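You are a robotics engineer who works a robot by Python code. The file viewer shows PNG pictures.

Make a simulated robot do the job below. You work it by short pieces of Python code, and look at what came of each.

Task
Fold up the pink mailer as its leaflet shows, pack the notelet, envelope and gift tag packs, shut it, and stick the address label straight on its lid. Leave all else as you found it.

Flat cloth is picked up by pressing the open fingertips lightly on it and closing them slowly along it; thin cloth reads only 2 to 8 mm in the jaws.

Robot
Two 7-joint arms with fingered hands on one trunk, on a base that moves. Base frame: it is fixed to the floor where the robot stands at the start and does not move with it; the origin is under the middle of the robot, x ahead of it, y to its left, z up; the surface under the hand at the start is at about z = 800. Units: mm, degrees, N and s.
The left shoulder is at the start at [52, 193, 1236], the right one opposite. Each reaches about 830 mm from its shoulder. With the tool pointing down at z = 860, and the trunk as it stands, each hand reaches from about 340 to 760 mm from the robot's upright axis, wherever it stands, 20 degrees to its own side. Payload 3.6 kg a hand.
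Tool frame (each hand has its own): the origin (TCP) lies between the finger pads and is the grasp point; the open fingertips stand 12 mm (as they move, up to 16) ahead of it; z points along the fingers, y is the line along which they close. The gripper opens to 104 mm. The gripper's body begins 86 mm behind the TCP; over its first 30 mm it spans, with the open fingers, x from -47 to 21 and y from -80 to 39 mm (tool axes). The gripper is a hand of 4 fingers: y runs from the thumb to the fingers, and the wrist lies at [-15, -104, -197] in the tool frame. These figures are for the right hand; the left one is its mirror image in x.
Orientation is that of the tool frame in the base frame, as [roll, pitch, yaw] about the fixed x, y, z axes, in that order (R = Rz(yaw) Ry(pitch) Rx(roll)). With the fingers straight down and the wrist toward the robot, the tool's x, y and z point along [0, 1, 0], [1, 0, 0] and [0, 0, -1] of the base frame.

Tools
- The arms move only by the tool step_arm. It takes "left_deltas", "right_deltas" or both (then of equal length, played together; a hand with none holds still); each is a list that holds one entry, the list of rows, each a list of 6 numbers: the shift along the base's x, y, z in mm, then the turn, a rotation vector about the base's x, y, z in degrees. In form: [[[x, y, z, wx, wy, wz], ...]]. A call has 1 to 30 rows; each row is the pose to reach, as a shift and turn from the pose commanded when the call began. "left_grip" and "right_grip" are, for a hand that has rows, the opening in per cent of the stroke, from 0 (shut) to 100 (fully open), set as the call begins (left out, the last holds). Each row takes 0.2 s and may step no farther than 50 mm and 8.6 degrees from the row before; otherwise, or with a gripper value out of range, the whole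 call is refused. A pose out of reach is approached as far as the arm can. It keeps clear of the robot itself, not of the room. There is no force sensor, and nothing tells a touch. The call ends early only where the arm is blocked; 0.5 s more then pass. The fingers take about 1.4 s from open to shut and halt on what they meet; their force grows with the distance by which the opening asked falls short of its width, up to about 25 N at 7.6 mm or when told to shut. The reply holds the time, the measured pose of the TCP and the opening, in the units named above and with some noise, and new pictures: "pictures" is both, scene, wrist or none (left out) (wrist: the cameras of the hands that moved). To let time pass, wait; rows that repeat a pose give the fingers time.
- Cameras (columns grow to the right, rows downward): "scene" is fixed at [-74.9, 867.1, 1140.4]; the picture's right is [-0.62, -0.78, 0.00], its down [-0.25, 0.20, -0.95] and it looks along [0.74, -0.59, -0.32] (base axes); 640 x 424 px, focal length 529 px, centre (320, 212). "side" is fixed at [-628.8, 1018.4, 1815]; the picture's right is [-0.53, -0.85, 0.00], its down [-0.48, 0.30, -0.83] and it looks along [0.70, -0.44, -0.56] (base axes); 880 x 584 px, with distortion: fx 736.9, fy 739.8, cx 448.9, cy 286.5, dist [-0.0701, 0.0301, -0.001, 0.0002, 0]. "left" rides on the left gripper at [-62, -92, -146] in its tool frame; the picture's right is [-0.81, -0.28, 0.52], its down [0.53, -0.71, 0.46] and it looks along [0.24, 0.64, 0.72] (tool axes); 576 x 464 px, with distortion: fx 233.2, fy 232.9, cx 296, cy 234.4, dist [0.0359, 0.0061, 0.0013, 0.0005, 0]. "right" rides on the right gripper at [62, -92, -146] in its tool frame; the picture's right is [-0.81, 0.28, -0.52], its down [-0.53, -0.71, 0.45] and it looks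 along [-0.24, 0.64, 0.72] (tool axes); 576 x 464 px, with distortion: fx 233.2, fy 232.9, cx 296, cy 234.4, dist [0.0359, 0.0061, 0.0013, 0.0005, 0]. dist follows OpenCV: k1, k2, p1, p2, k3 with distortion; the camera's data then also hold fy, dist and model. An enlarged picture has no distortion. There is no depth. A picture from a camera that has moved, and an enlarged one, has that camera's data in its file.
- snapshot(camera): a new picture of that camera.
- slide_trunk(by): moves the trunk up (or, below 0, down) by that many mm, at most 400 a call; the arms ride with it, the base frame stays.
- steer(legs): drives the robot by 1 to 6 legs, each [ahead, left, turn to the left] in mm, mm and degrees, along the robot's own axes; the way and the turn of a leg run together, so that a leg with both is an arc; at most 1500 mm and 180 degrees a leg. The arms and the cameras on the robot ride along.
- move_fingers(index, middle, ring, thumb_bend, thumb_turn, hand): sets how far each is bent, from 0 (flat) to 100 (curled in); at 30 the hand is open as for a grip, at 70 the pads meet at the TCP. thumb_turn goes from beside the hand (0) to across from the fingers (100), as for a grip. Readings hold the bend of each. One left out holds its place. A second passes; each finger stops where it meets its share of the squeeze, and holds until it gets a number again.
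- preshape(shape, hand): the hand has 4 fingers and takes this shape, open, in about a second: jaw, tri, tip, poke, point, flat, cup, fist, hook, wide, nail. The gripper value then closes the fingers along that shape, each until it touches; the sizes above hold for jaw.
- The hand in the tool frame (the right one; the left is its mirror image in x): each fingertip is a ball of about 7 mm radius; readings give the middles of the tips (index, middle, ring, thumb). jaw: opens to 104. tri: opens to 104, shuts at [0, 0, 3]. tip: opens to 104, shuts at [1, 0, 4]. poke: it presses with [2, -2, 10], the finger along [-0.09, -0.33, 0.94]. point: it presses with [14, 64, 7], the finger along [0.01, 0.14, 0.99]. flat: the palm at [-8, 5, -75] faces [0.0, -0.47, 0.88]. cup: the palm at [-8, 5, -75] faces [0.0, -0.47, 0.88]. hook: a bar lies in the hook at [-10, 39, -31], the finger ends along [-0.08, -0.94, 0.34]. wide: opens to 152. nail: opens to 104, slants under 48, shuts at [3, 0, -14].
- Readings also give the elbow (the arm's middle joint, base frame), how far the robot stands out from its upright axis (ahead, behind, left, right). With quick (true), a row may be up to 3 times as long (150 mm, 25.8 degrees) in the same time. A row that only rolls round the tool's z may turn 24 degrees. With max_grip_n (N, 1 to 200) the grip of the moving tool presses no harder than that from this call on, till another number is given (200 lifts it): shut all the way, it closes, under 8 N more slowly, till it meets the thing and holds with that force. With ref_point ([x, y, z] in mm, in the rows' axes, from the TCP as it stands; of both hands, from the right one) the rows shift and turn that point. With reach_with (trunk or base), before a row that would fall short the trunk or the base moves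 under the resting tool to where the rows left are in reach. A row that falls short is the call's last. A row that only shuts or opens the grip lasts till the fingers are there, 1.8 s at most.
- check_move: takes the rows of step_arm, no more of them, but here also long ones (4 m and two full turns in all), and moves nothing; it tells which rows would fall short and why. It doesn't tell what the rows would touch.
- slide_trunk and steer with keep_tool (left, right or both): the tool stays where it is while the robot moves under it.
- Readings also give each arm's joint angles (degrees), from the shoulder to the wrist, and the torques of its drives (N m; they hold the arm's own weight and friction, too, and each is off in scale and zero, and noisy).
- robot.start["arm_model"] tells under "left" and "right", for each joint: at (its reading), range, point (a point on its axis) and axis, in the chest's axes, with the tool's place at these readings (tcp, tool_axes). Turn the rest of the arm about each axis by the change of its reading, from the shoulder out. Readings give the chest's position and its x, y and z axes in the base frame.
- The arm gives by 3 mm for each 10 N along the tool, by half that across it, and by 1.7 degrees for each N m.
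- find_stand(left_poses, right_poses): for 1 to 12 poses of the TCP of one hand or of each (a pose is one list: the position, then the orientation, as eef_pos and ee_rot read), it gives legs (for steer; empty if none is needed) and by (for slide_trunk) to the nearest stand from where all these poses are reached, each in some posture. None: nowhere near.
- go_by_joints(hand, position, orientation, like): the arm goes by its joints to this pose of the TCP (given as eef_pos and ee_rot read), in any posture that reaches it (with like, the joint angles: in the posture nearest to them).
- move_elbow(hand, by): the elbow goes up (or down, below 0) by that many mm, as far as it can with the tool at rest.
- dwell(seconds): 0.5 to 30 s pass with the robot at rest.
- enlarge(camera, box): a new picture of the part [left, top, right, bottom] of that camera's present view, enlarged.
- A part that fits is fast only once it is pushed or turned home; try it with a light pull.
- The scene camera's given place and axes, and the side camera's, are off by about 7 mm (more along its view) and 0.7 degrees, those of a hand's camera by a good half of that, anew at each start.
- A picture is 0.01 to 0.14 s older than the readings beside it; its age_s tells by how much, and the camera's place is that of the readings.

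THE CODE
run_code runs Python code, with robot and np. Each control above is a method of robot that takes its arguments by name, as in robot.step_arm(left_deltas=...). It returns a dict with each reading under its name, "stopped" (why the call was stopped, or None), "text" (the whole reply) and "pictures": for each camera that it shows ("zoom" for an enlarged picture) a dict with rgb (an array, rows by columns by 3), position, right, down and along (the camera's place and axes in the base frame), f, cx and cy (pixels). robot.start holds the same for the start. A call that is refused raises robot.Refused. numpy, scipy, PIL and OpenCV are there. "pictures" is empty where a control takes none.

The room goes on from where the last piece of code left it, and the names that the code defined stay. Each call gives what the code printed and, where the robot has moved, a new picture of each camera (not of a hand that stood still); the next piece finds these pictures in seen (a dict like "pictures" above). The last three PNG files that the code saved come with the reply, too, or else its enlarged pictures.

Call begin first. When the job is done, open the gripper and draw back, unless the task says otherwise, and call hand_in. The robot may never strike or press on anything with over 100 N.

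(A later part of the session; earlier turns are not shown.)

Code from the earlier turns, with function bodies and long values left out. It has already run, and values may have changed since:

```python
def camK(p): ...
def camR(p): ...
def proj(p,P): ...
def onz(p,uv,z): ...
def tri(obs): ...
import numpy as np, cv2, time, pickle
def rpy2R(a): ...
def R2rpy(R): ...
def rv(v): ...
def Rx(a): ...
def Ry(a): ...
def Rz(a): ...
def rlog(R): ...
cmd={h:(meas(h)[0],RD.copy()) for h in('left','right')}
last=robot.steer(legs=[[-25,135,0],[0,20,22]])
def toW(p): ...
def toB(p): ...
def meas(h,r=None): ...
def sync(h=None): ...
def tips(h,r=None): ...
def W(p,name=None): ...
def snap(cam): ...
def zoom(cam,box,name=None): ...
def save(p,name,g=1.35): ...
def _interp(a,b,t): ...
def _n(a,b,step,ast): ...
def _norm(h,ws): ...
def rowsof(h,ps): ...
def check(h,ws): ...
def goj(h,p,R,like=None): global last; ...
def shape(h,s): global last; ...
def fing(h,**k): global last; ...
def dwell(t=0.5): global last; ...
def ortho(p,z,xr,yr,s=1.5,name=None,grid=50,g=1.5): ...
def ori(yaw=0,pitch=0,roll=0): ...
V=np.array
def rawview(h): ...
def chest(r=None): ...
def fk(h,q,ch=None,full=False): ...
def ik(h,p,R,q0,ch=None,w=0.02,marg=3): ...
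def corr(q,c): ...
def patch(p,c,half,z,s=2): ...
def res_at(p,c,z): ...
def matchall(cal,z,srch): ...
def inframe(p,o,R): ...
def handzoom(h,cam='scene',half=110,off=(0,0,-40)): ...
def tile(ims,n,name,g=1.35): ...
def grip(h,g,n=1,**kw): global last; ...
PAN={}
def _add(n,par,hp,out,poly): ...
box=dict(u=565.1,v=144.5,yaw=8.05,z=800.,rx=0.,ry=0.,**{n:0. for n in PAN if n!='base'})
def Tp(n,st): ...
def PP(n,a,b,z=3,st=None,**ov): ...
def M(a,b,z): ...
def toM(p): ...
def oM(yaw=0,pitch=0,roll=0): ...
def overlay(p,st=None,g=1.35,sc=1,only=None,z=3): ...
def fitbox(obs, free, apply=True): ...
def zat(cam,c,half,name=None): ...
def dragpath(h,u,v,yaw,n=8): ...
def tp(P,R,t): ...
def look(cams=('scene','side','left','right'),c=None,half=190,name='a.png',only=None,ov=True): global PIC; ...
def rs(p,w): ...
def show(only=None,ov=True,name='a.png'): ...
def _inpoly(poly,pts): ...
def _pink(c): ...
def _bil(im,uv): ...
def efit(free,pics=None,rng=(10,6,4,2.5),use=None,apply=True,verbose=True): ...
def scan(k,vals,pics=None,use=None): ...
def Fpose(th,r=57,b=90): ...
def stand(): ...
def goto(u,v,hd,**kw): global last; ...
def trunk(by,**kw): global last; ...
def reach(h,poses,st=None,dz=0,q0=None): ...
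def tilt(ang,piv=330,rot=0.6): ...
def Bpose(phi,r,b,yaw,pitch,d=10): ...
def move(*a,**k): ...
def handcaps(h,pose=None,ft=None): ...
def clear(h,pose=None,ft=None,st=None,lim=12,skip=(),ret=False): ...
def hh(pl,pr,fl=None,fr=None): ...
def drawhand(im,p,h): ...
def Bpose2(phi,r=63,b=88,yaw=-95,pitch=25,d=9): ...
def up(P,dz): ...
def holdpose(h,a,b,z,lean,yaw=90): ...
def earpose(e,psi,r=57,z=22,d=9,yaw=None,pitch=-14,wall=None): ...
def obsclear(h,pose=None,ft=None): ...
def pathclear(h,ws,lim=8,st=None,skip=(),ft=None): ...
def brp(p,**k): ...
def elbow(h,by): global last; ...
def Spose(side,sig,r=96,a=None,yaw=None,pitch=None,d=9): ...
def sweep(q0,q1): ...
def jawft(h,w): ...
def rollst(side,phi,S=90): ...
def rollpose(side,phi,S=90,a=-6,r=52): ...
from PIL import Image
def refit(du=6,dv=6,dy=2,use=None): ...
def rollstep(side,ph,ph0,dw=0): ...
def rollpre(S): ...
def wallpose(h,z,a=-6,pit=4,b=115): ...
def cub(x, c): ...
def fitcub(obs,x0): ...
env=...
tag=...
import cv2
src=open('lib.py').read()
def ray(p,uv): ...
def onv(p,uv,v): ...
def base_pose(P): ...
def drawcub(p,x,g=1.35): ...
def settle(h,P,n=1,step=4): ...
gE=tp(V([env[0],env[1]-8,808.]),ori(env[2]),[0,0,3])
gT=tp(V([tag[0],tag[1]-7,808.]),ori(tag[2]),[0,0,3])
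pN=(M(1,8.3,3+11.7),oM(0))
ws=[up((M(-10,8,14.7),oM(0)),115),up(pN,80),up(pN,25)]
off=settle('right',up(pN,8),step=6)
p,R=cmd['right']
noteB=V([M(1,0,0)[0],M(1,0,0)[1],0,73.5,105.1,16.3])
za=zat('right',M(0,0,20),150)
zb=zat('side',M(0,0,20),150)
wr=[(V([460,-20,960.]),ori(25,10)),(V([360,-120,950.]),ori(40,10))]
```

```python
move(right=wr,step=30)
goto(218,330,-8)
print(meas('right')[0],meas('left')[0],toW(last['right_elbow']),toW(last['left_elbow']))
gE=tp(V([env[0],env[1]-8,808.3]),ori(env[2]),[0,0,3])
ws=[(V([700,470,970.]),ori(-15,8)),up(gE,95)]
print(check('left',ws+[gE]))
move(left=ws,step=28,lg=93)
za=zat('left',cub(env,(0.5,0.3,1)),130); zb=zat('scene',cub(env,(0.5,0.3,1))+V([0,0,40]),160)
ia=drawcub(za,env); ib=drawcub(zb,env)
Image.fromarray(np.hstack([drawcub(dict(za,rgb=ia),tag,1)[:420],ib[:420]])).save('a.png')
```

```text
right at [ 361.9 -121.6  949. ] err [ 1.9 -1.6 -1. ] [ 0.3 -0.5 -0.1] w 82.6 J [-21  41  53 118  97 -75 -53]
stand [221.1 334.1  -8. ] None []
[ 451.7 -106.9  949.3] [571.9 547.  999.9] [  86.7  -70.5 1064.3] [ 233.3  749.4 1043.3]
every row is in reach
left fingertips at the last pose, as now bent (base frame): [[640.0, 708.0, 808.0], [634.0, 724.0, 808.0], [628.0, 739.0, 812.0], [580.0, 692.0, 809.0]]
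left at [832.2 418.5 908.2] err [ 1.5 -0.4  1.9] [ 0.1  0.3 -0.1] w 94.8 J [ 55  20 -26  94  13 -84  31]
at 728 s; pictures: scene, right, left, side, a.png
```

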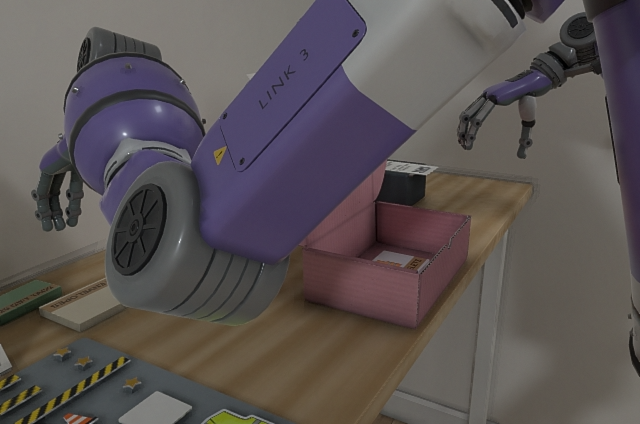

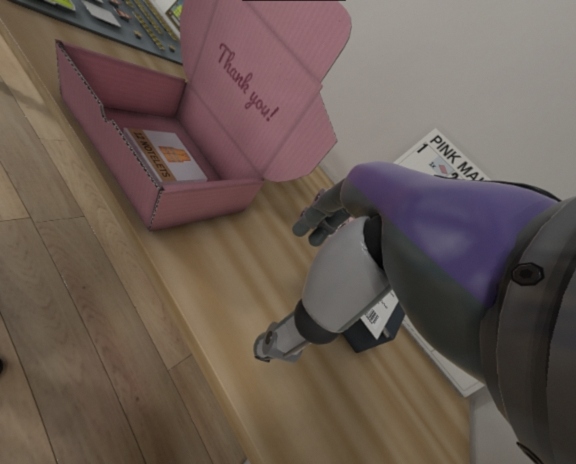

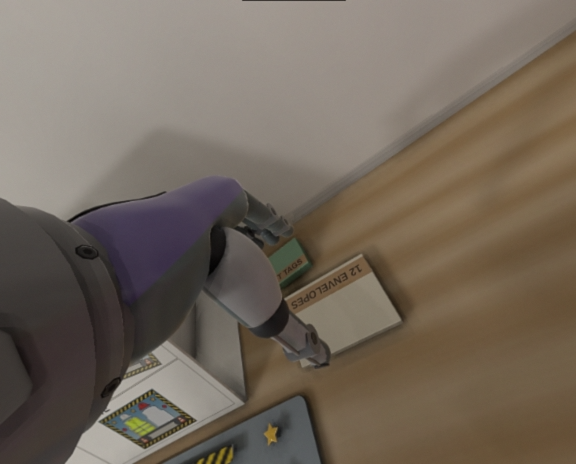

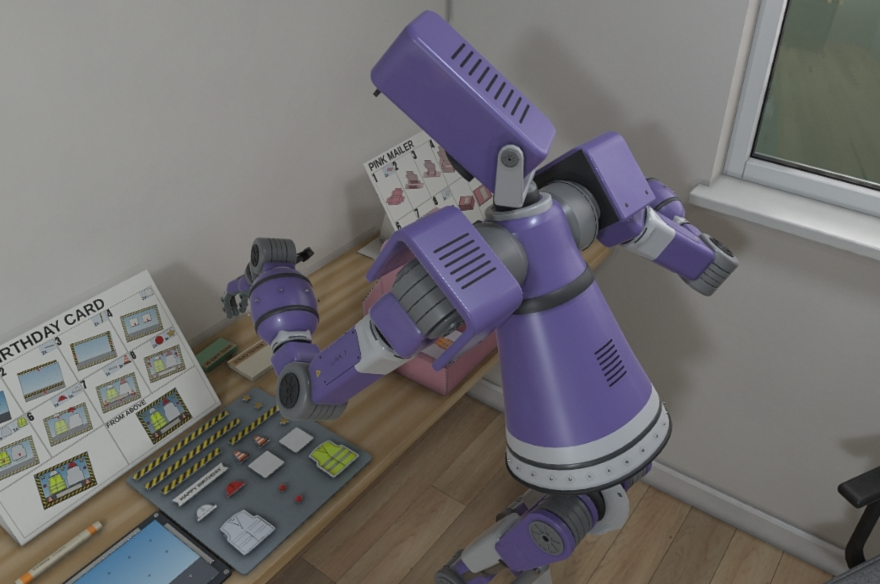

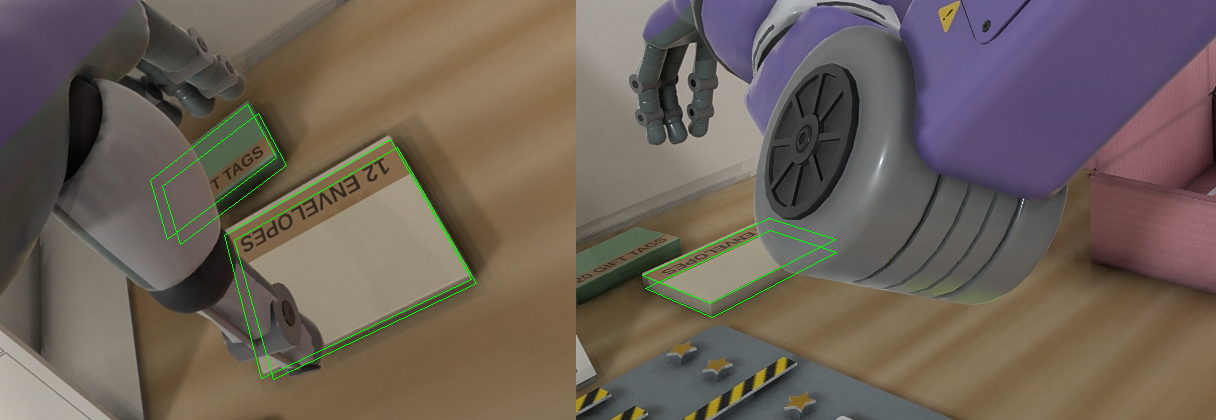

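```python
move(left=[up(gE,25)],step=18,lg=90)
off=settle('left',up(gE,12),step=6)
move(left=[(gE[0]+off,gE[1])],step=5)
print(tips('left').round(1))
grip('left',64,4,max_grip_n=12)
print(tips('left').round(1)); gEm=meas('left')
p,R=cmd['left']
move(left=[up((p,R),d) for d in (6,14,24,45)],step=10)
za=zat('left',cub(env,(0,0,1))+V([0,0,30]),110); zb=zat('side',cub(env,(0,0,1))+V([0,0,40]),130)
Image.fromarray(np.hstack([za['rgb'][:460],zb['rgb'][:460]])).save('a.png')
```

```text
left at [830.2 418.3 839. ] err [-0.5 -0.6  2.7] [ 0.   0.1 -0.1] w 94.2 J [ 50  19 -27  87  10 -73  32]
settled left [-0.3  1.3 -1.6] offset [ 0.5  0.4 -2. ]
left at [830.9 420.2 810. ] err [-0.2  0.9  0.7] [ 0.1 -0.1 -0.1] w 94.0 J [ 48  18 -27  83   9 -68  32]
[[884.2 413.1 805.9]
 [885.3 429.9 806.7]
 [885.  446.3 810.3]
 [775.7 421.  807.3]]
left grip 64 w 78.2 [40.0, 40.0, 41.0, 40.0, 99.0] [[-5.7, 45.0, 4.0], [10.6, 45.8, 4.3], [26.7, 45.1, -0.2], [-0.5, -44.7, 3.1]]
[[875.7 413.2 806. ]
 [877.  429.5 805.7]
 [876.7 445.6 810.2]
 [786.2 420.9 806.7]]
left at [830.6 420.1 857.1] err [-0.5  0.8  2.8] [-0. -0. -0.] w 78.2 J [ 51  19 -26  89  11 -76  31]
at 735 s; pictures: scene, left, side, a.png
```

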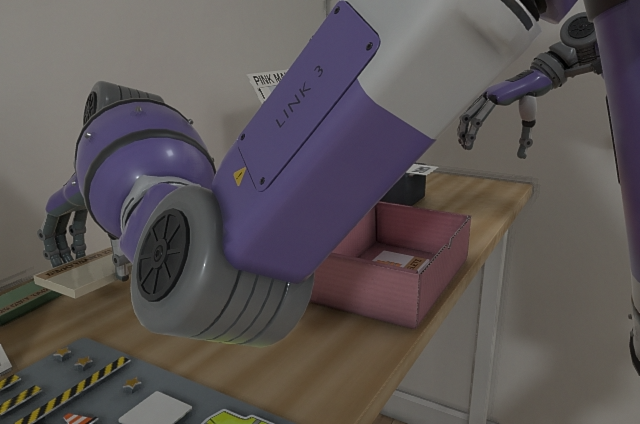

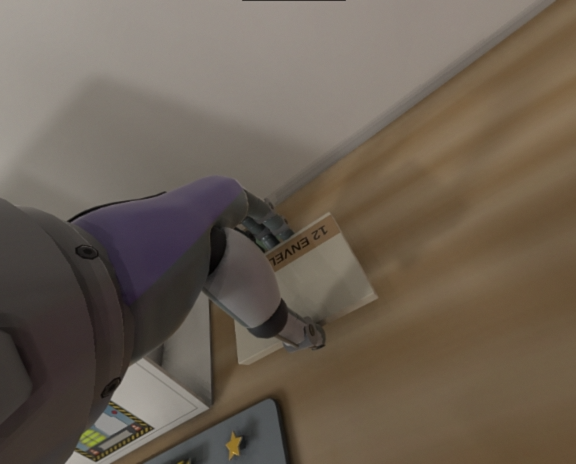

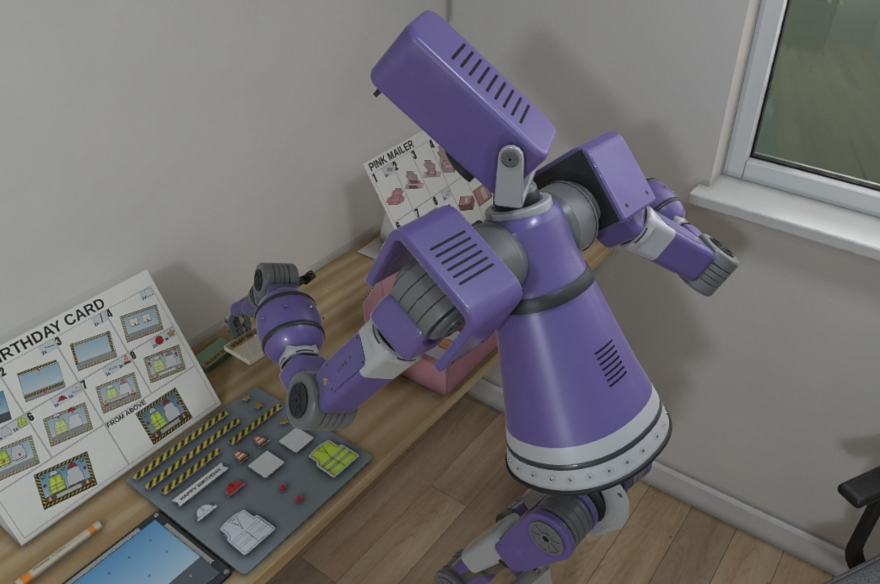

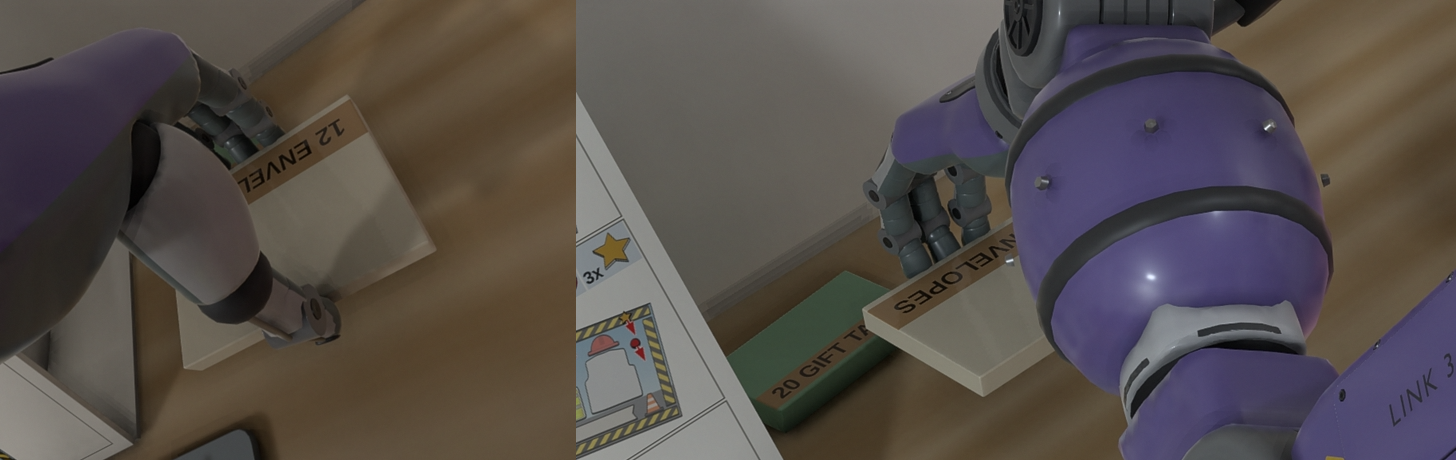

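```python
dE=(V([env[0],env[1],800])-gEm[0])@Rz(env[2]); print('pack origin from tcp',dE)
p,R=cmd['left']
move(left=[(V([800,440,930.]),R),(V([650,480,940.]),ori(-8))],step=25)
goto(70,320,0); goto(70,150,0)
print(meas('right')[0],meas('left')[0],toW(last['right_elbow']),toW(last['left_elbow']))
look(half=220,ov=False); efit(['u','v','yaw','B'],rng=(6,4,2.5))
pE=(M(1-dE[0],-dE[1],16.3-dE[2]),oM(0))
ws=[up((pE[0]+V([-12,0,0]),pE[1]),100),up(pE,65),up(pE,25)]
print(pathclear('left',ws+[pE],12),check('left',ws+[pE]))
```

```text
pack origin from tcp [-0.4  6.8 -9.9]
left at [649.6 481.1 941.2] err [-0.4  1.1  1.2] [-0.  -0.3  0.1] w 77.2 J [ 26  37 -11 139  23 -96  34]
stand [ 75.  314.   -0.1] None []
stand [ 68.3 152.6  -0.5] None []
[ 351.9 -254.6  950.1] [474.  357.5 940.1] [ -12.3 -263.3 1065.6] [172.4 521.8 984.8]
{'u': 522.6, 'v': 166.0, 'yaw': 0.4, 'B': 86.3} {'F': '45/74', 'Lid': '2/3', 'Tuck': '28/34', 'FL': '4/4', 'BL': '1/3', 'SL': '25/26', 'WL': '46/75', 'SR': '30/34', 'IR': '10/10', 'WR': '32/50', 'TR': '1/1', 'base': '14/14', 'TL': '2/2', 'BR': '1/1', 'B': '1/1', 'IL': '8/8', 'FR': '0/4'}
('B-m2:9 B-m1:9 Lid-m2:10 Lid-m1:10 base-m3:12', {'disp': 273, 'label': 287}) every row is in reach
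left fingertips at the last pose, as now bent (base frame): [[467.0, 357.0, 823.0], [462.0, 373.0, 823.0], [456.0, 388.0, 827.0], [382.0, 329.0, 824.0]]
at 743 s; pictures: scene, right, left, side, a.png
```

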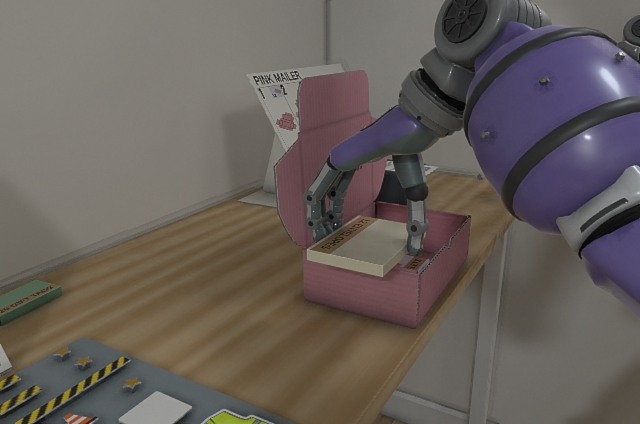

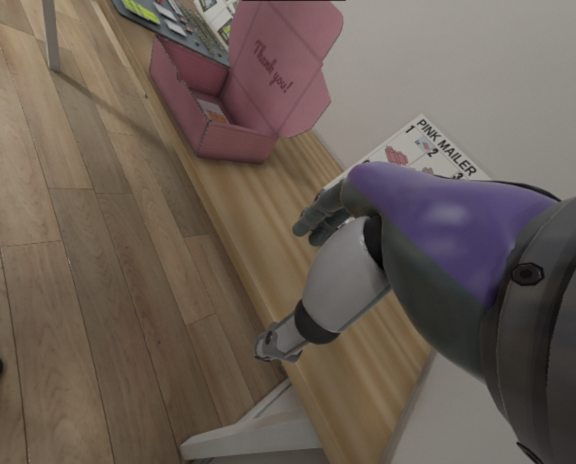

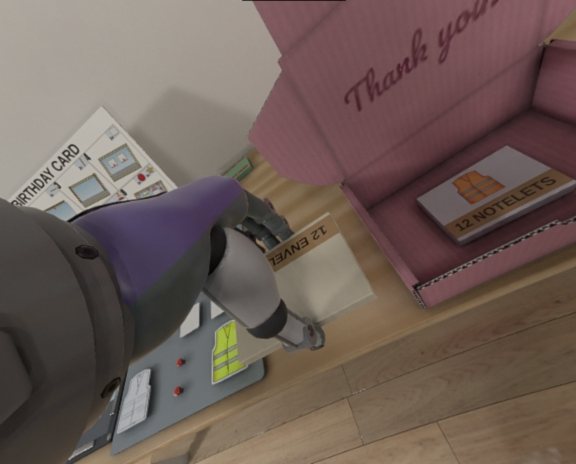

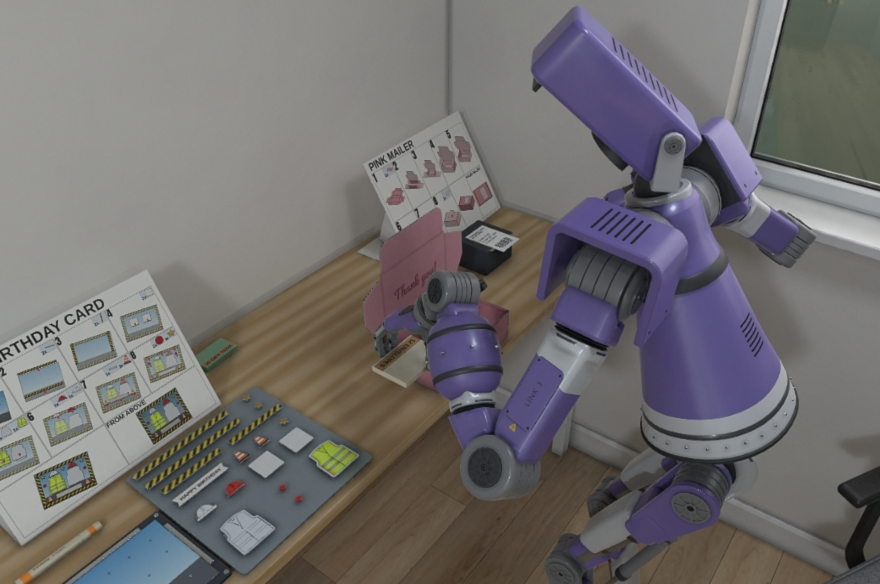

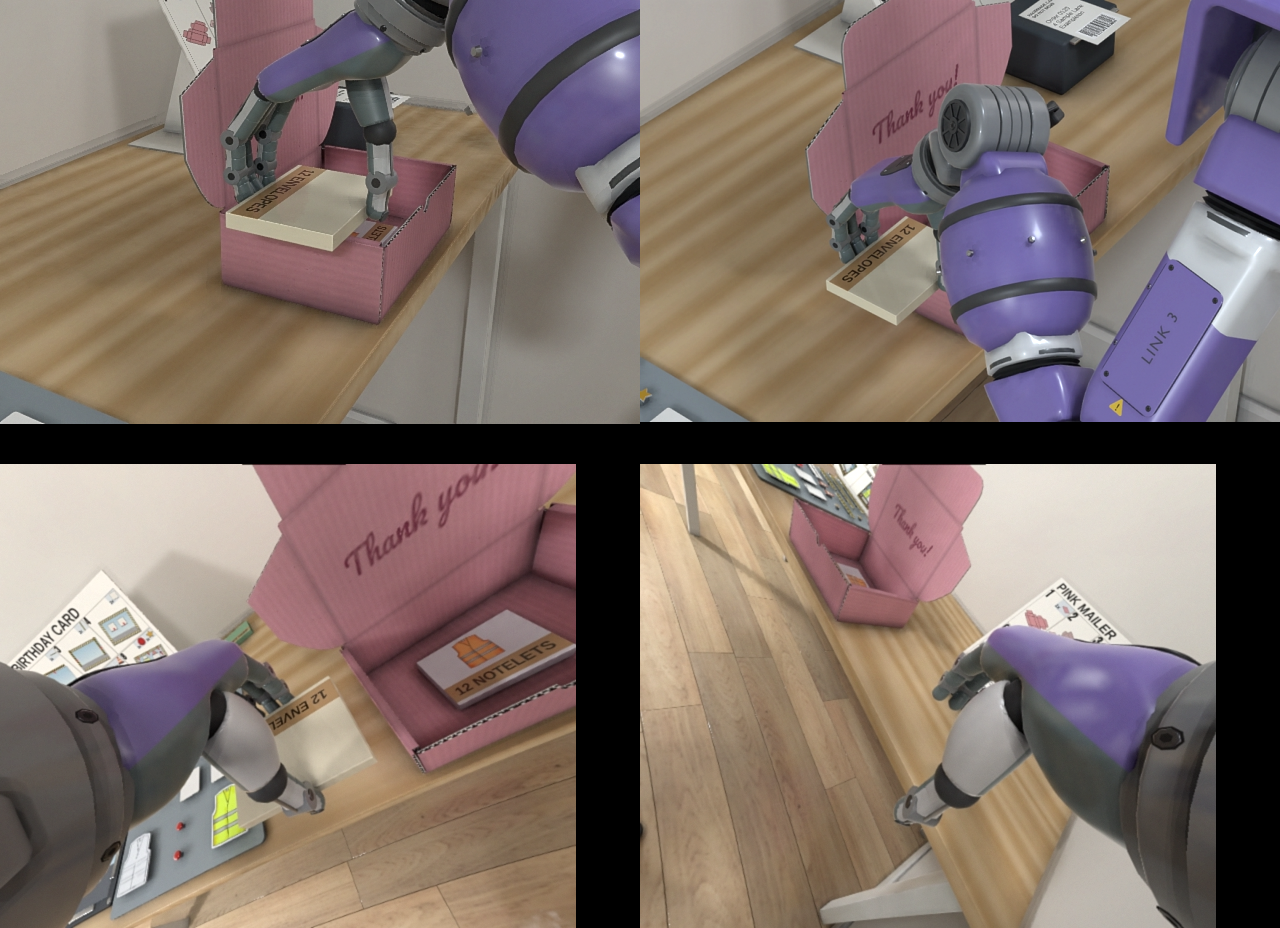

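```python
move(left=ws[:1],step=25)
move(left=ws[1:],step=16)
off=settle('left',up(pE,8),step=6)
move(left=[(pE[0]+off+V([0,0,.3]),pE[1])],step=4)
grip('left',86,2)
p,R=cmd['left']
move(left=[up((p,R),25)],step=10)
move(left=[up((p,R),75),(M(-25,30,135),oM(-5,3)),(V([490,370,945.]),ori(-8,5))],step=25)
envB=V([M(1,0,0)[0],M(1,0,0)[1],box['yaw'],79.3,113.7,28])
za=zat('left',M(0,0,20),150); zb=zat('scene',M(0,0,20),150)
Image.fromarray(np.hstack([drawcub(za,envB)[:420],drawcub(zb,envB)[:420]])).save('a.png')
```

```text
left at [511.5 158.9 925.2] err [-0.5 -0.3 -1. ] [ 0.1 -0.1  0. ] w 77.5 J [  47   10  -45  120   -1 -105   46]
left at [525.3 159.4 852. ] err [1.3 0.2 0.8] [ 0.1 -0.1 -0.3] w 77.5 J [ 43  14 -48 111  -3 -91  50]
settled left [-0.6 -0.   0. ] offset [0. 0. 0.]
left at [523.9 158.2 827.6] err [-0.  -1.   1.1] [ 0.  -0.2 -0.3] w 77.5 J [ 42  14 -49 108  -4 -86  51]
left grip 86 w 88.1 [36.0, 36.0, 36.0, 36.0, 98.0] [[-6.0, 51.0, 4.0], [10.8, 51.6, 4.4], [27.0, 52.1, 0.5], [0.7, -51.9, 3.2]]
left at [522.8 158.6 851.7] err [-1.2 -0.6  0.2] [ 0.  -0.2 -0.3] w 88.7 J [ 43  14 -49 111  -3 -91  51]
left at [490.  371.4 943.7] err [-0.   1.4 -1.3] [ 0.   0.1 -0.3] w 88.7 J [ 24  52 -13 136  32 -77  36]
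at 753 s; pictures: scene, left, side, a.png
```

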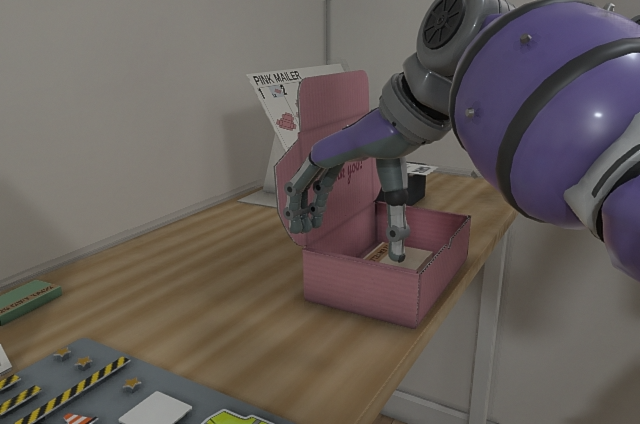

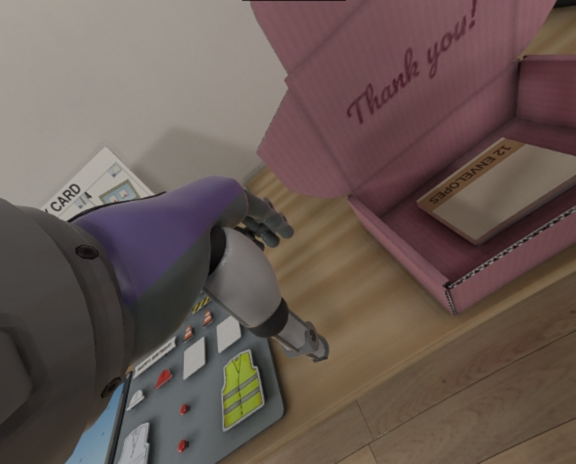

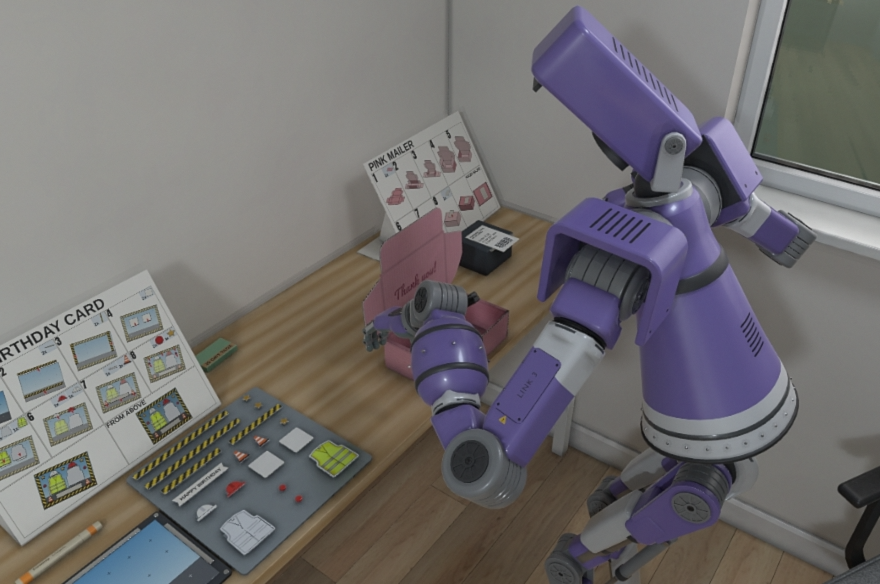

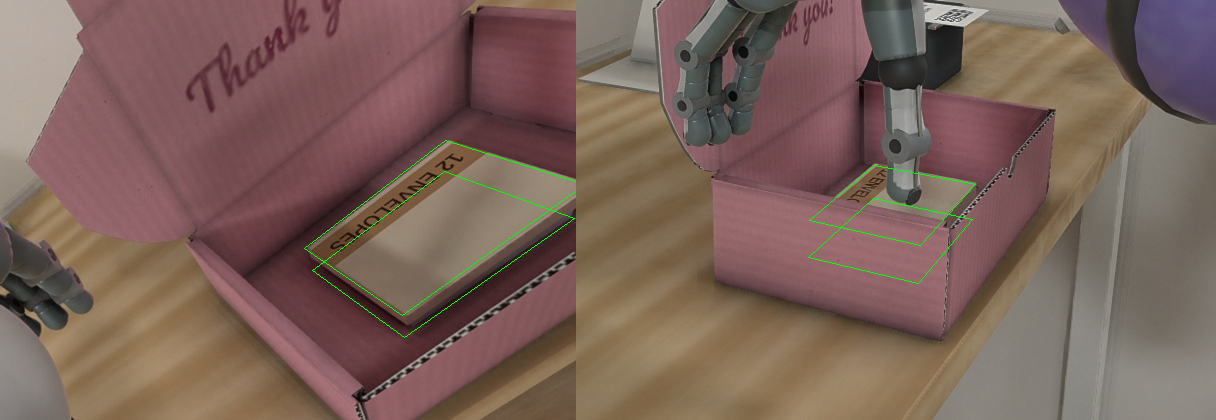

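```python
goto(70,330,0); goto(225,335,-8)
gT=tp(V([tag[0],tag[1]-7,808.6]),ori(tag[2]),[0,0,3])
move(left=[(V([830,440,930.]),ori(0,5))],step=25,lg=62)
za=zat('left',V([960,420,800]),110); zb=zat('scene',V([960,380,800]),120)
def mark(p,pts,im=None,col=(255,0,0)):
    im=np.ascontiguousarray(np.clip(p['rgb']*1.35,0,255).astype(np.uint8)) if im is None else im
    for q in proj(p,pts): cv2.circle(im,tuple(q.round().astype(int)),2,col,-1)
    return im
pts=[V([u,v,800.]) for u in (970,980,990,1000) for v in (300,340,380,420)]
Image.fromarray(np.hstack([mark(za,pts,drawcub(za,tag))[:420],mark(zb,pts,drawcub(zb,tag))[:420]])).save('a.png')
for w in (50,64): print(w,max(max(a[0]+r1,b[0]+r2) for n,a,b,r1,r2 in handcaps('left',gT,jawft('left',w))))
```

```text
stand [ 68.9 325.3  -0.5] None []
stand [225.2 330.   -7.4] None []
left at [831.6 437.6 928.1] err [ 1.6 -2.4 -1.9] [0.1 0.  0.1] w 65.1 J [ 55  26 -30  99  14 -82  38]
50 977.7204955105749
64 981.8007271824418
at 760 s; pictures: scene, right, left, side, a.png
```

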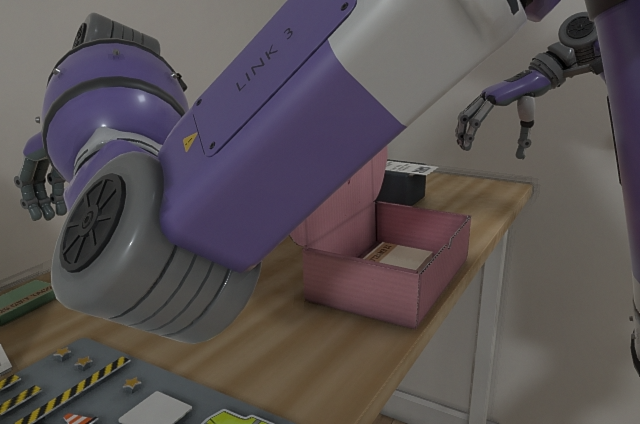

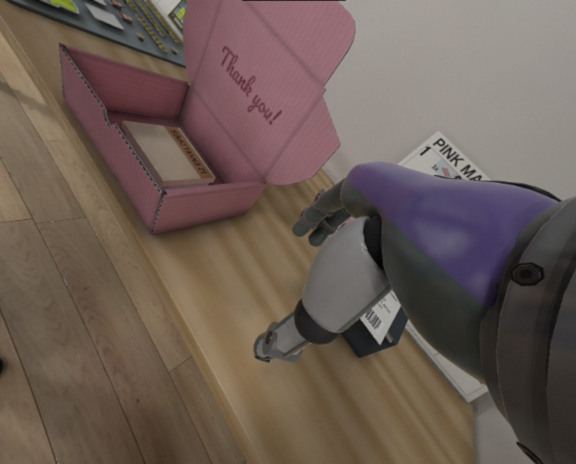

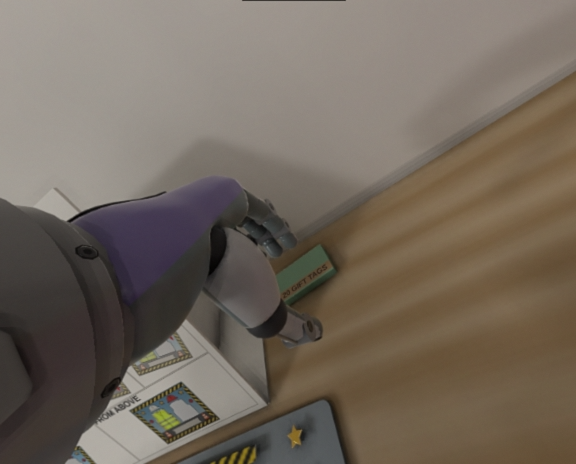

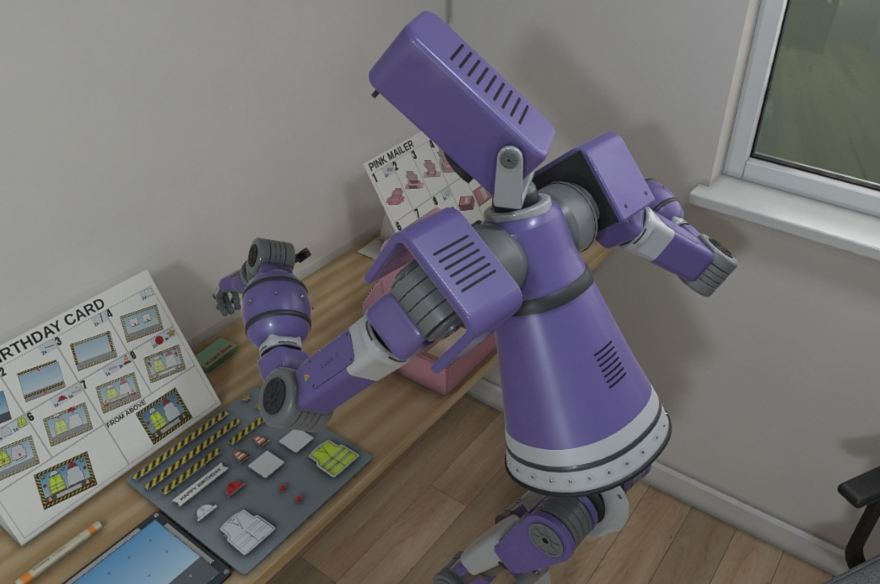

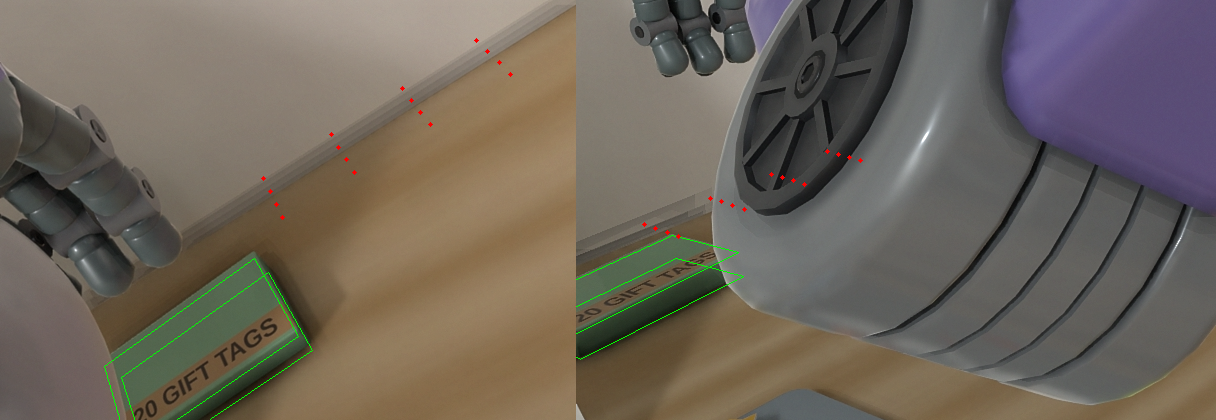

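```python
gT=tp(V([tag[0]+1,tag[1]-7,808.8]),ori(tag[2]),[0,0,3])
print(check('left',[up(gT,80),gT]))
move(left=[(up(gT,80)[0]+V([-8,-5,0]),gT[1]),up(gT,40)],step=18)
off=settle('left',up(gT,16),step=6)
move(left=[(gT[0]+off,gT[1])],step=5)
print(tips('left').round(1))
grip('left',36,4,max_grip_n=12)
print(tips('left').round(1)); gTm=meas('left')
p,R=cmd['left']
move(left=[(p+V([-d*.25,0,d]),R) for d in (6,14,24,45)],step=10)
za=zat('left',cub(tag,(0,0,1))+V([0,0,30]),110); zb=zat('side',cub(tag,(0,0,1))+V([0,0,40]),130)
Image.fromarray(np.hstack([za['rgb'][:460],zb['rgb'][:460]])).save('a.png')
```

```text
every row is in reach
left fingertips at the last pose, as now bent (base frame): [[708.0, 798.0, 808.0], [700.0, 813.0, 808.0], [694.0, 828.0, 812.0], [635.0, 767.0, 809.0]]
left at [917.5 472.6 852.7] err [-1.1  0.1  0.9] [0.2 0.  0.1] w 65.2 J [ 66  19 -30  60  15 -64  31]
settled left [0.3 0.3 0.6] offset [0. 0. 0.]
left at [919.3 473.5 811.6] err [ 0.8  0.9 -0.2] [ 0.1 -0.1  0.3] w 65.2 J [ 65  16 -30  53  14 -56  31]
[[958.9 471.2 807.7]
 [957.4 488.2 808.2]
 [956.2 503.8 811.8]
 [880.2 469.5 808.1]]
left grip 36 w 43.9 [54.0, 54.0, 54.0, 53.0, 100.0] [[-5.8, 27.6, 4.0], [11.1, 28.7, 3.8], [27.0, 29.1, 0.4], [-0.6, -30.3, 3.4]]
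[[947.4 469.9 807.7]
 [947.  486.8 807.9]
 [946.  502.7 811.3]
 [889.3 469.9 808.3]]
left at [907.8 473.  857. ] err [0.5 0.5 0.2] [ 0.1 -0.1  0.3] w 43.5 J [ 65  20 -31  65  16 -66  33]
at 768 s; pictures: scene, left, side, a.png
```

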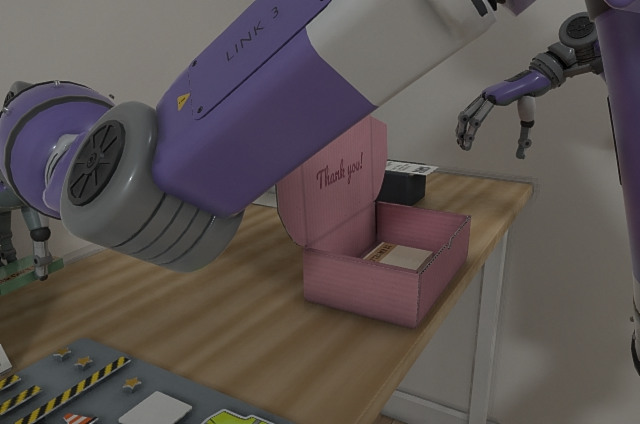

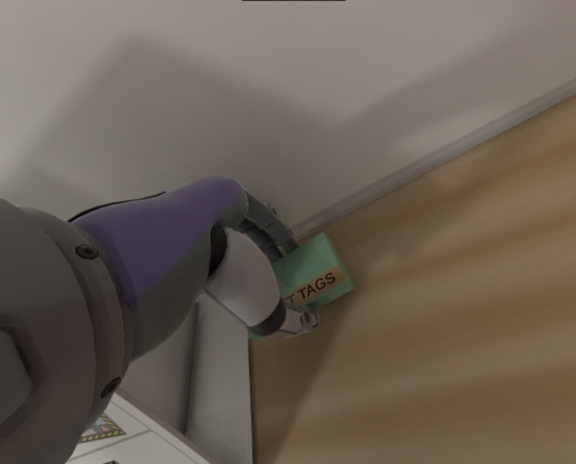

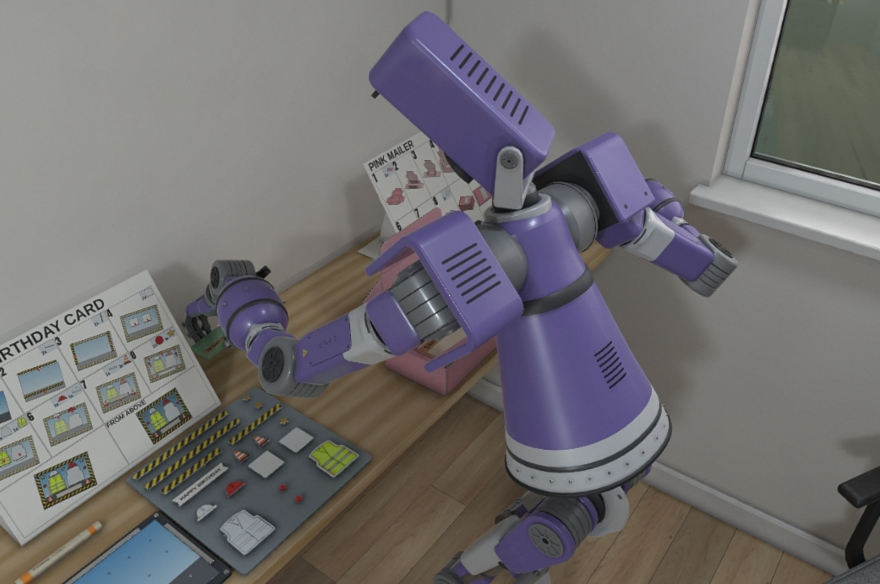

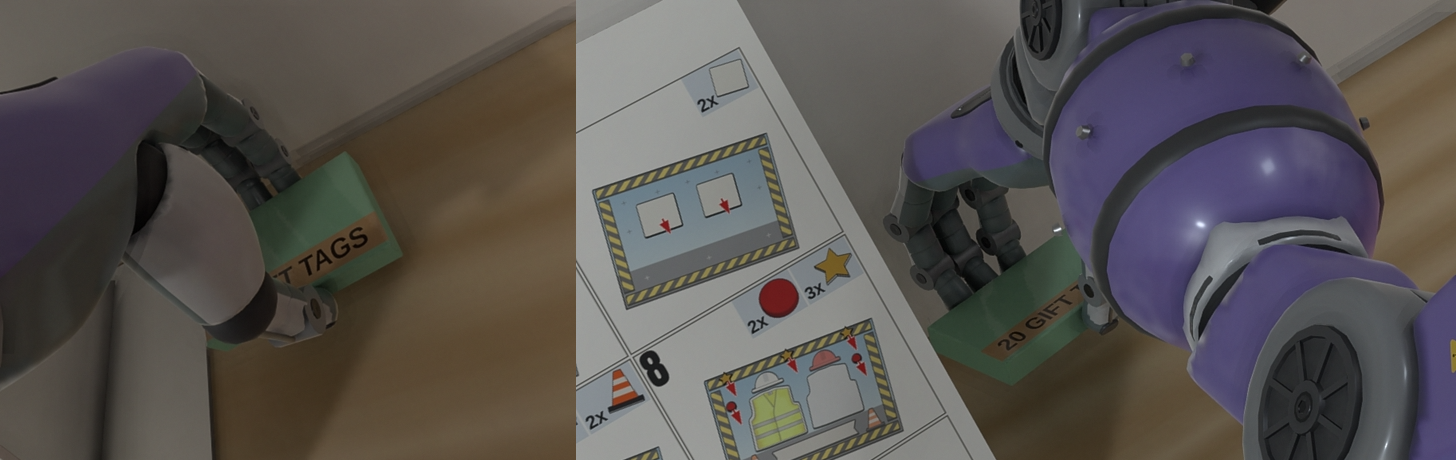

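```python
dT=V([-1,6.1,800-gTm[0][2]]); print(dT)
p,R=cmd['left']
move(left=[(V([820,450,925.]),ori(0)),(V([660,480,940.]),ori(-8))],step=25)
goto(70,320,0); goto(70,160,0)
look(half=220,ov=False); efit(['u','v','yaw','B'],rng=(6,4,2.5))
pT=(M(4-dT[0],-dT[1],28-dT[2]),oM(0))
ws=[up((pT[0]+V([-12,0,0]),pT[1]),90),up(pT,55),up(pT,25)]
print(pathclear('left',ws+[pT],12),check('left',ws+[pT]))
move(left=ws[:1],step=25)
move(left=ws[1:],step=16)
off=settle('left',up(pT,8),step=6)
move(left=[(pT[0]+off+V([0,0,.5]),pT[1])],step=4)
grip('left',58,2)
p,R=cmd['left']
move(left=[up((p,R),25)],step=10)
move(left=[up((p,R),65),(M(-25,30,135),oM(-5,3)),(V([470,340,960.]),ori(-35,10))],step=25)
za=zat('left',M(0,0,20),150); zb=zat('scene',M(0,0,20),150)
Image.fromarray(np.hstack([za['rgb'][:420],zb['rgb'][:420]])).save('a.png')
```

```text
[ -1.    6.1 -11.7]
left at [660.5 478.2 940.3] err [ 0.5 -1.8  0.3] [ 0.1 -0.2 -0. ] w 43.5 J [ 32  43 -20 136  26 -92  42]
stand [ 68.2 325.7   0.2] None []
stand [ 67.6 157.3   0.1] None []
{'u': 522.7, 'v': 167.1, 'yaw': 0.2, 'B': 86.3} {'F': '62/79', 'B': '2/2', 'Lid': '1/2', 'Tuck': '25/35', 'FL': '2/4', 'BL': '8/11', 'SL': '18/27', 'TL': '2/4', 'WL': '35/64', 'SR': '24/29', 'TR': '3/3', 'IR': '7/13', 'WR': '27/51', 'base': '4/4', 'IL': '6/7', 'FR': '1/5'}
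('', {'disp': 275, 'label': 291}) every row is in reach
left fingertips at the last pose, as now bent (base frame): [[455.0, 353.0, 836.0], [449.0, 369.0, 836.0], [443.0, 384.0, 840.0], [398.0, 336.0, 837.0]]
left at [515.5 161.8 930. ] err [-0.3  0.8  0.3] [ 0.1 -0.1  0.1] w 43.5 J [  50   12  -47  119    2 -105   49]
left at [528.6 161.6 864.1] err [ 0.8  0.6 -0.6] [0.1 0.  0.1] w 43.5 J [ 46  14 -49 111  -1 -92  50]
settled left [-0.1 -2.1  0.3] offset [ 1.6 -0.7  1. ]
left at [528.2 159.5 841.8] err [-1.1 -0.9  0.6] [ 0.  -0.1  0.1] w 43.5 J [ 45  14 -50 108  -2 -88  52]
left grip 58 w 60.7 [47.0, 47.0, 47.0, 47.0, 100.0] [[-6.1, 37.4, 4.5], [11.1, 37.2, 4.5], [28.6, 37.4, 0.0], [0.0, -38.8, 2.5]]
left at [529.  158.7 865.7] err [-0.3 -1.6 -0.5] [ 0.  -0.1  0.1] w 60.7 J [ 46  13 -49 110  -1 -93  51]
left at [469.7 340.3 959.6] err [-0.3  0.3 -0.4] [ 0.1 -0.1 -0. ] w 60.9 J [ 25  67 -17 136  52 -53  17]
at 786 s; pictures: scene, right, left, side, a.png
```

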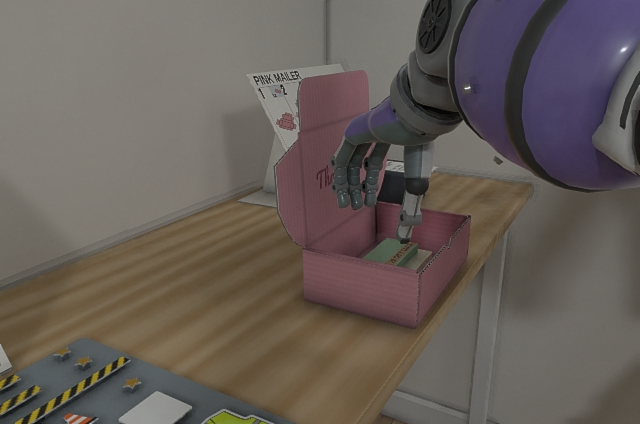

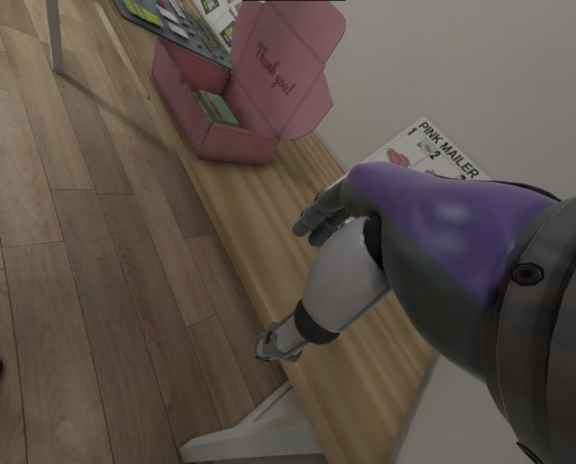

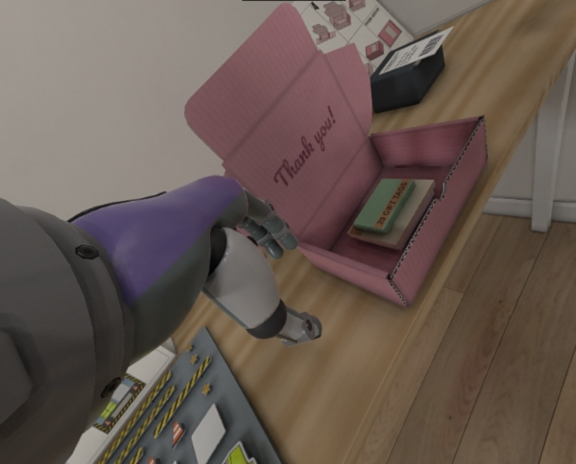

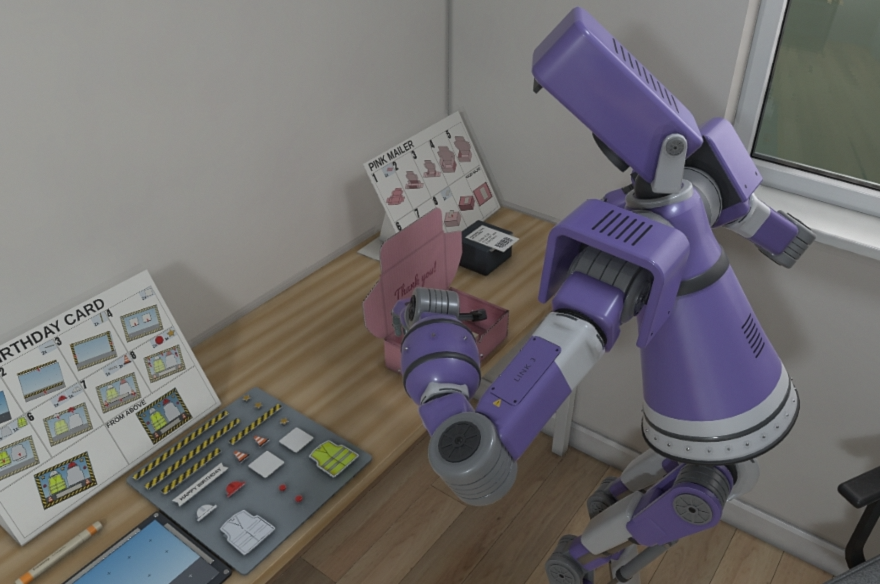

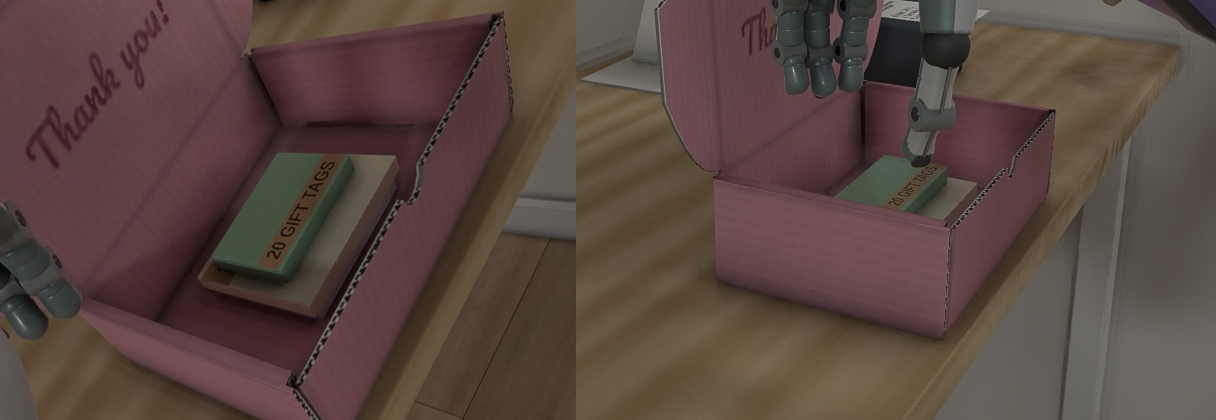

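```python
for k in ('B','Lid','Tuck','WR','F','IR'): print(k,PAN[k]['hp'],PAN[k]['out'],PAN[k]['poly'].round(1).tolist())
i=src.find('def Tp'); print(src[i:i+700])
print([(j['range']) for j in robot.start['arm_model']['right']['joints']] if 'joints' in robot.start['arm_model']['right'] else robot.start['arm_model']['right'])
zs=zat('scene',M(60,80,150),130); save(zs,'a.png')
```

```text
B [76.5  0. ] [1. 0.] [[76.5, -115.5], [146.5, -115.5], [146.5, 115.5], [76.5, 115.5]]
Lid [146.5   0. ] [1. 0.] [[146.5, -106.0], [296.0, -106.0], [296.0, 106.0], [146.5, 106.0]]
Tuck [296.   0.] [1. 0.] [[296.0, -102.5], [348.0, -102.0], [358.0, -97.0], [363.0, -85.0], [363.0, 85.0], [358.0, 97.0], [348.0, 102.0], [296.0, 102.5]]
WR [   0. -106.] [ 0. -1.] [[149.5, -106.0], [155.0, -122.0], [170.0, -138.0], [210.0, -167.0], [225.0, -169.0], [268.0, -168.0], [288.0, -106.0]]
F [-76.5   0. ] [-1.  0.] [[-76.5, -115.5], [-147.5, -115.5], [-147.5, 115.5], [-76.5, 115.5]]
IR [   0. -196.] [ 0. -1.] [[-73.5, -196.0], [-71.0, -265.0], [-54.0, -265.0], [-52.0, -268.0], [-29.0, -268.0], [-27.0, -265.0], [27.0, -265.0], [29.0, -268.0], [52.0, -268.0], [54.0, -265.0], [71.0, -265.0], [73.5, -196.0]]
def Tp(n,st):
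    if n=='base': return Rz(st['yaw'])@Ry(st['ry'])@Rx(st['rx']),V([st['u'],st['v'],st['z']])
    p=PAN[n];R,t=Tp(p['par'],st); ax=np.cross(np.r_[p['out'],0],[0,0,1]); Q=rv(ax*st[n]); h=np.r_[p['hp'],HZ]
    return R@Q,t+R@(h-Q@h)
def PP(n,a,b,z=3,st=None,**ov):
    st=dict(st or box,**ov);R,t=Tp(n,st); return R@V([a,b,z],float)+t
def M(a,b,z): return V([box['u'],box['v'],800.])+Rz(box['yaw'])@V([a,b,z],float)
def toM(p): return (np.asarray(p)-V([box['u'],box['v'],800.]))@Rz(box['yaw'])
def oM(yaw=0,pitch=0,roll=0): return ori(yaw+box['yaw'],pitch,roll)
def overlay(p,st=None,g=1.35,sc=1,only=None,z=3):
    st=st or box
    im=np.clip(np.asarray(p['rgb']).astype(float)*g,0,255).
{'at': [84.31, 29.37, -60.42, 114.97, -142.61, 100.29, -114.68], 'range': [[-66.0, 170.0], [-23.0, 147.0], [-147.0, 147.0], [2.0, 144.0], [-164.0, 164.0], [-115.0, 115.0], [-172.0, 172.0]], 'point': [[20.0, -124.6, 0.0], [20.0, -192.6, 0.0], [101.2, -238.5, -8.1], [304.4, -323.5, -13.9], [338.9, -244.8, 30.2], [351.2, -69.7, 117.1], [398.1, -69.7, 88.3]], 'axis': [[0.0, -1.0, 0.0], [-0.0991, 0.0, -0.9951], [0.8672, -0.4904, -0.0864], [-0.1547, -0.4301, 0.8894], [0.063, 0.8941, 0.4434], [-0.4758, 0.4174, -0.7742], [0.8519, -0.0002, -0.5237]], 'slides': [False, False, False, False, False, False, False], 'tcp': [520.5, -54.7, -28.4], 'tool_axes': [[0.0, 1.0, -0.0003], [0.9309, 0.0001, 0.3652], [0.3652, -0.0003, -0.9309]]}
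at 786 s; pictures: a.png
```

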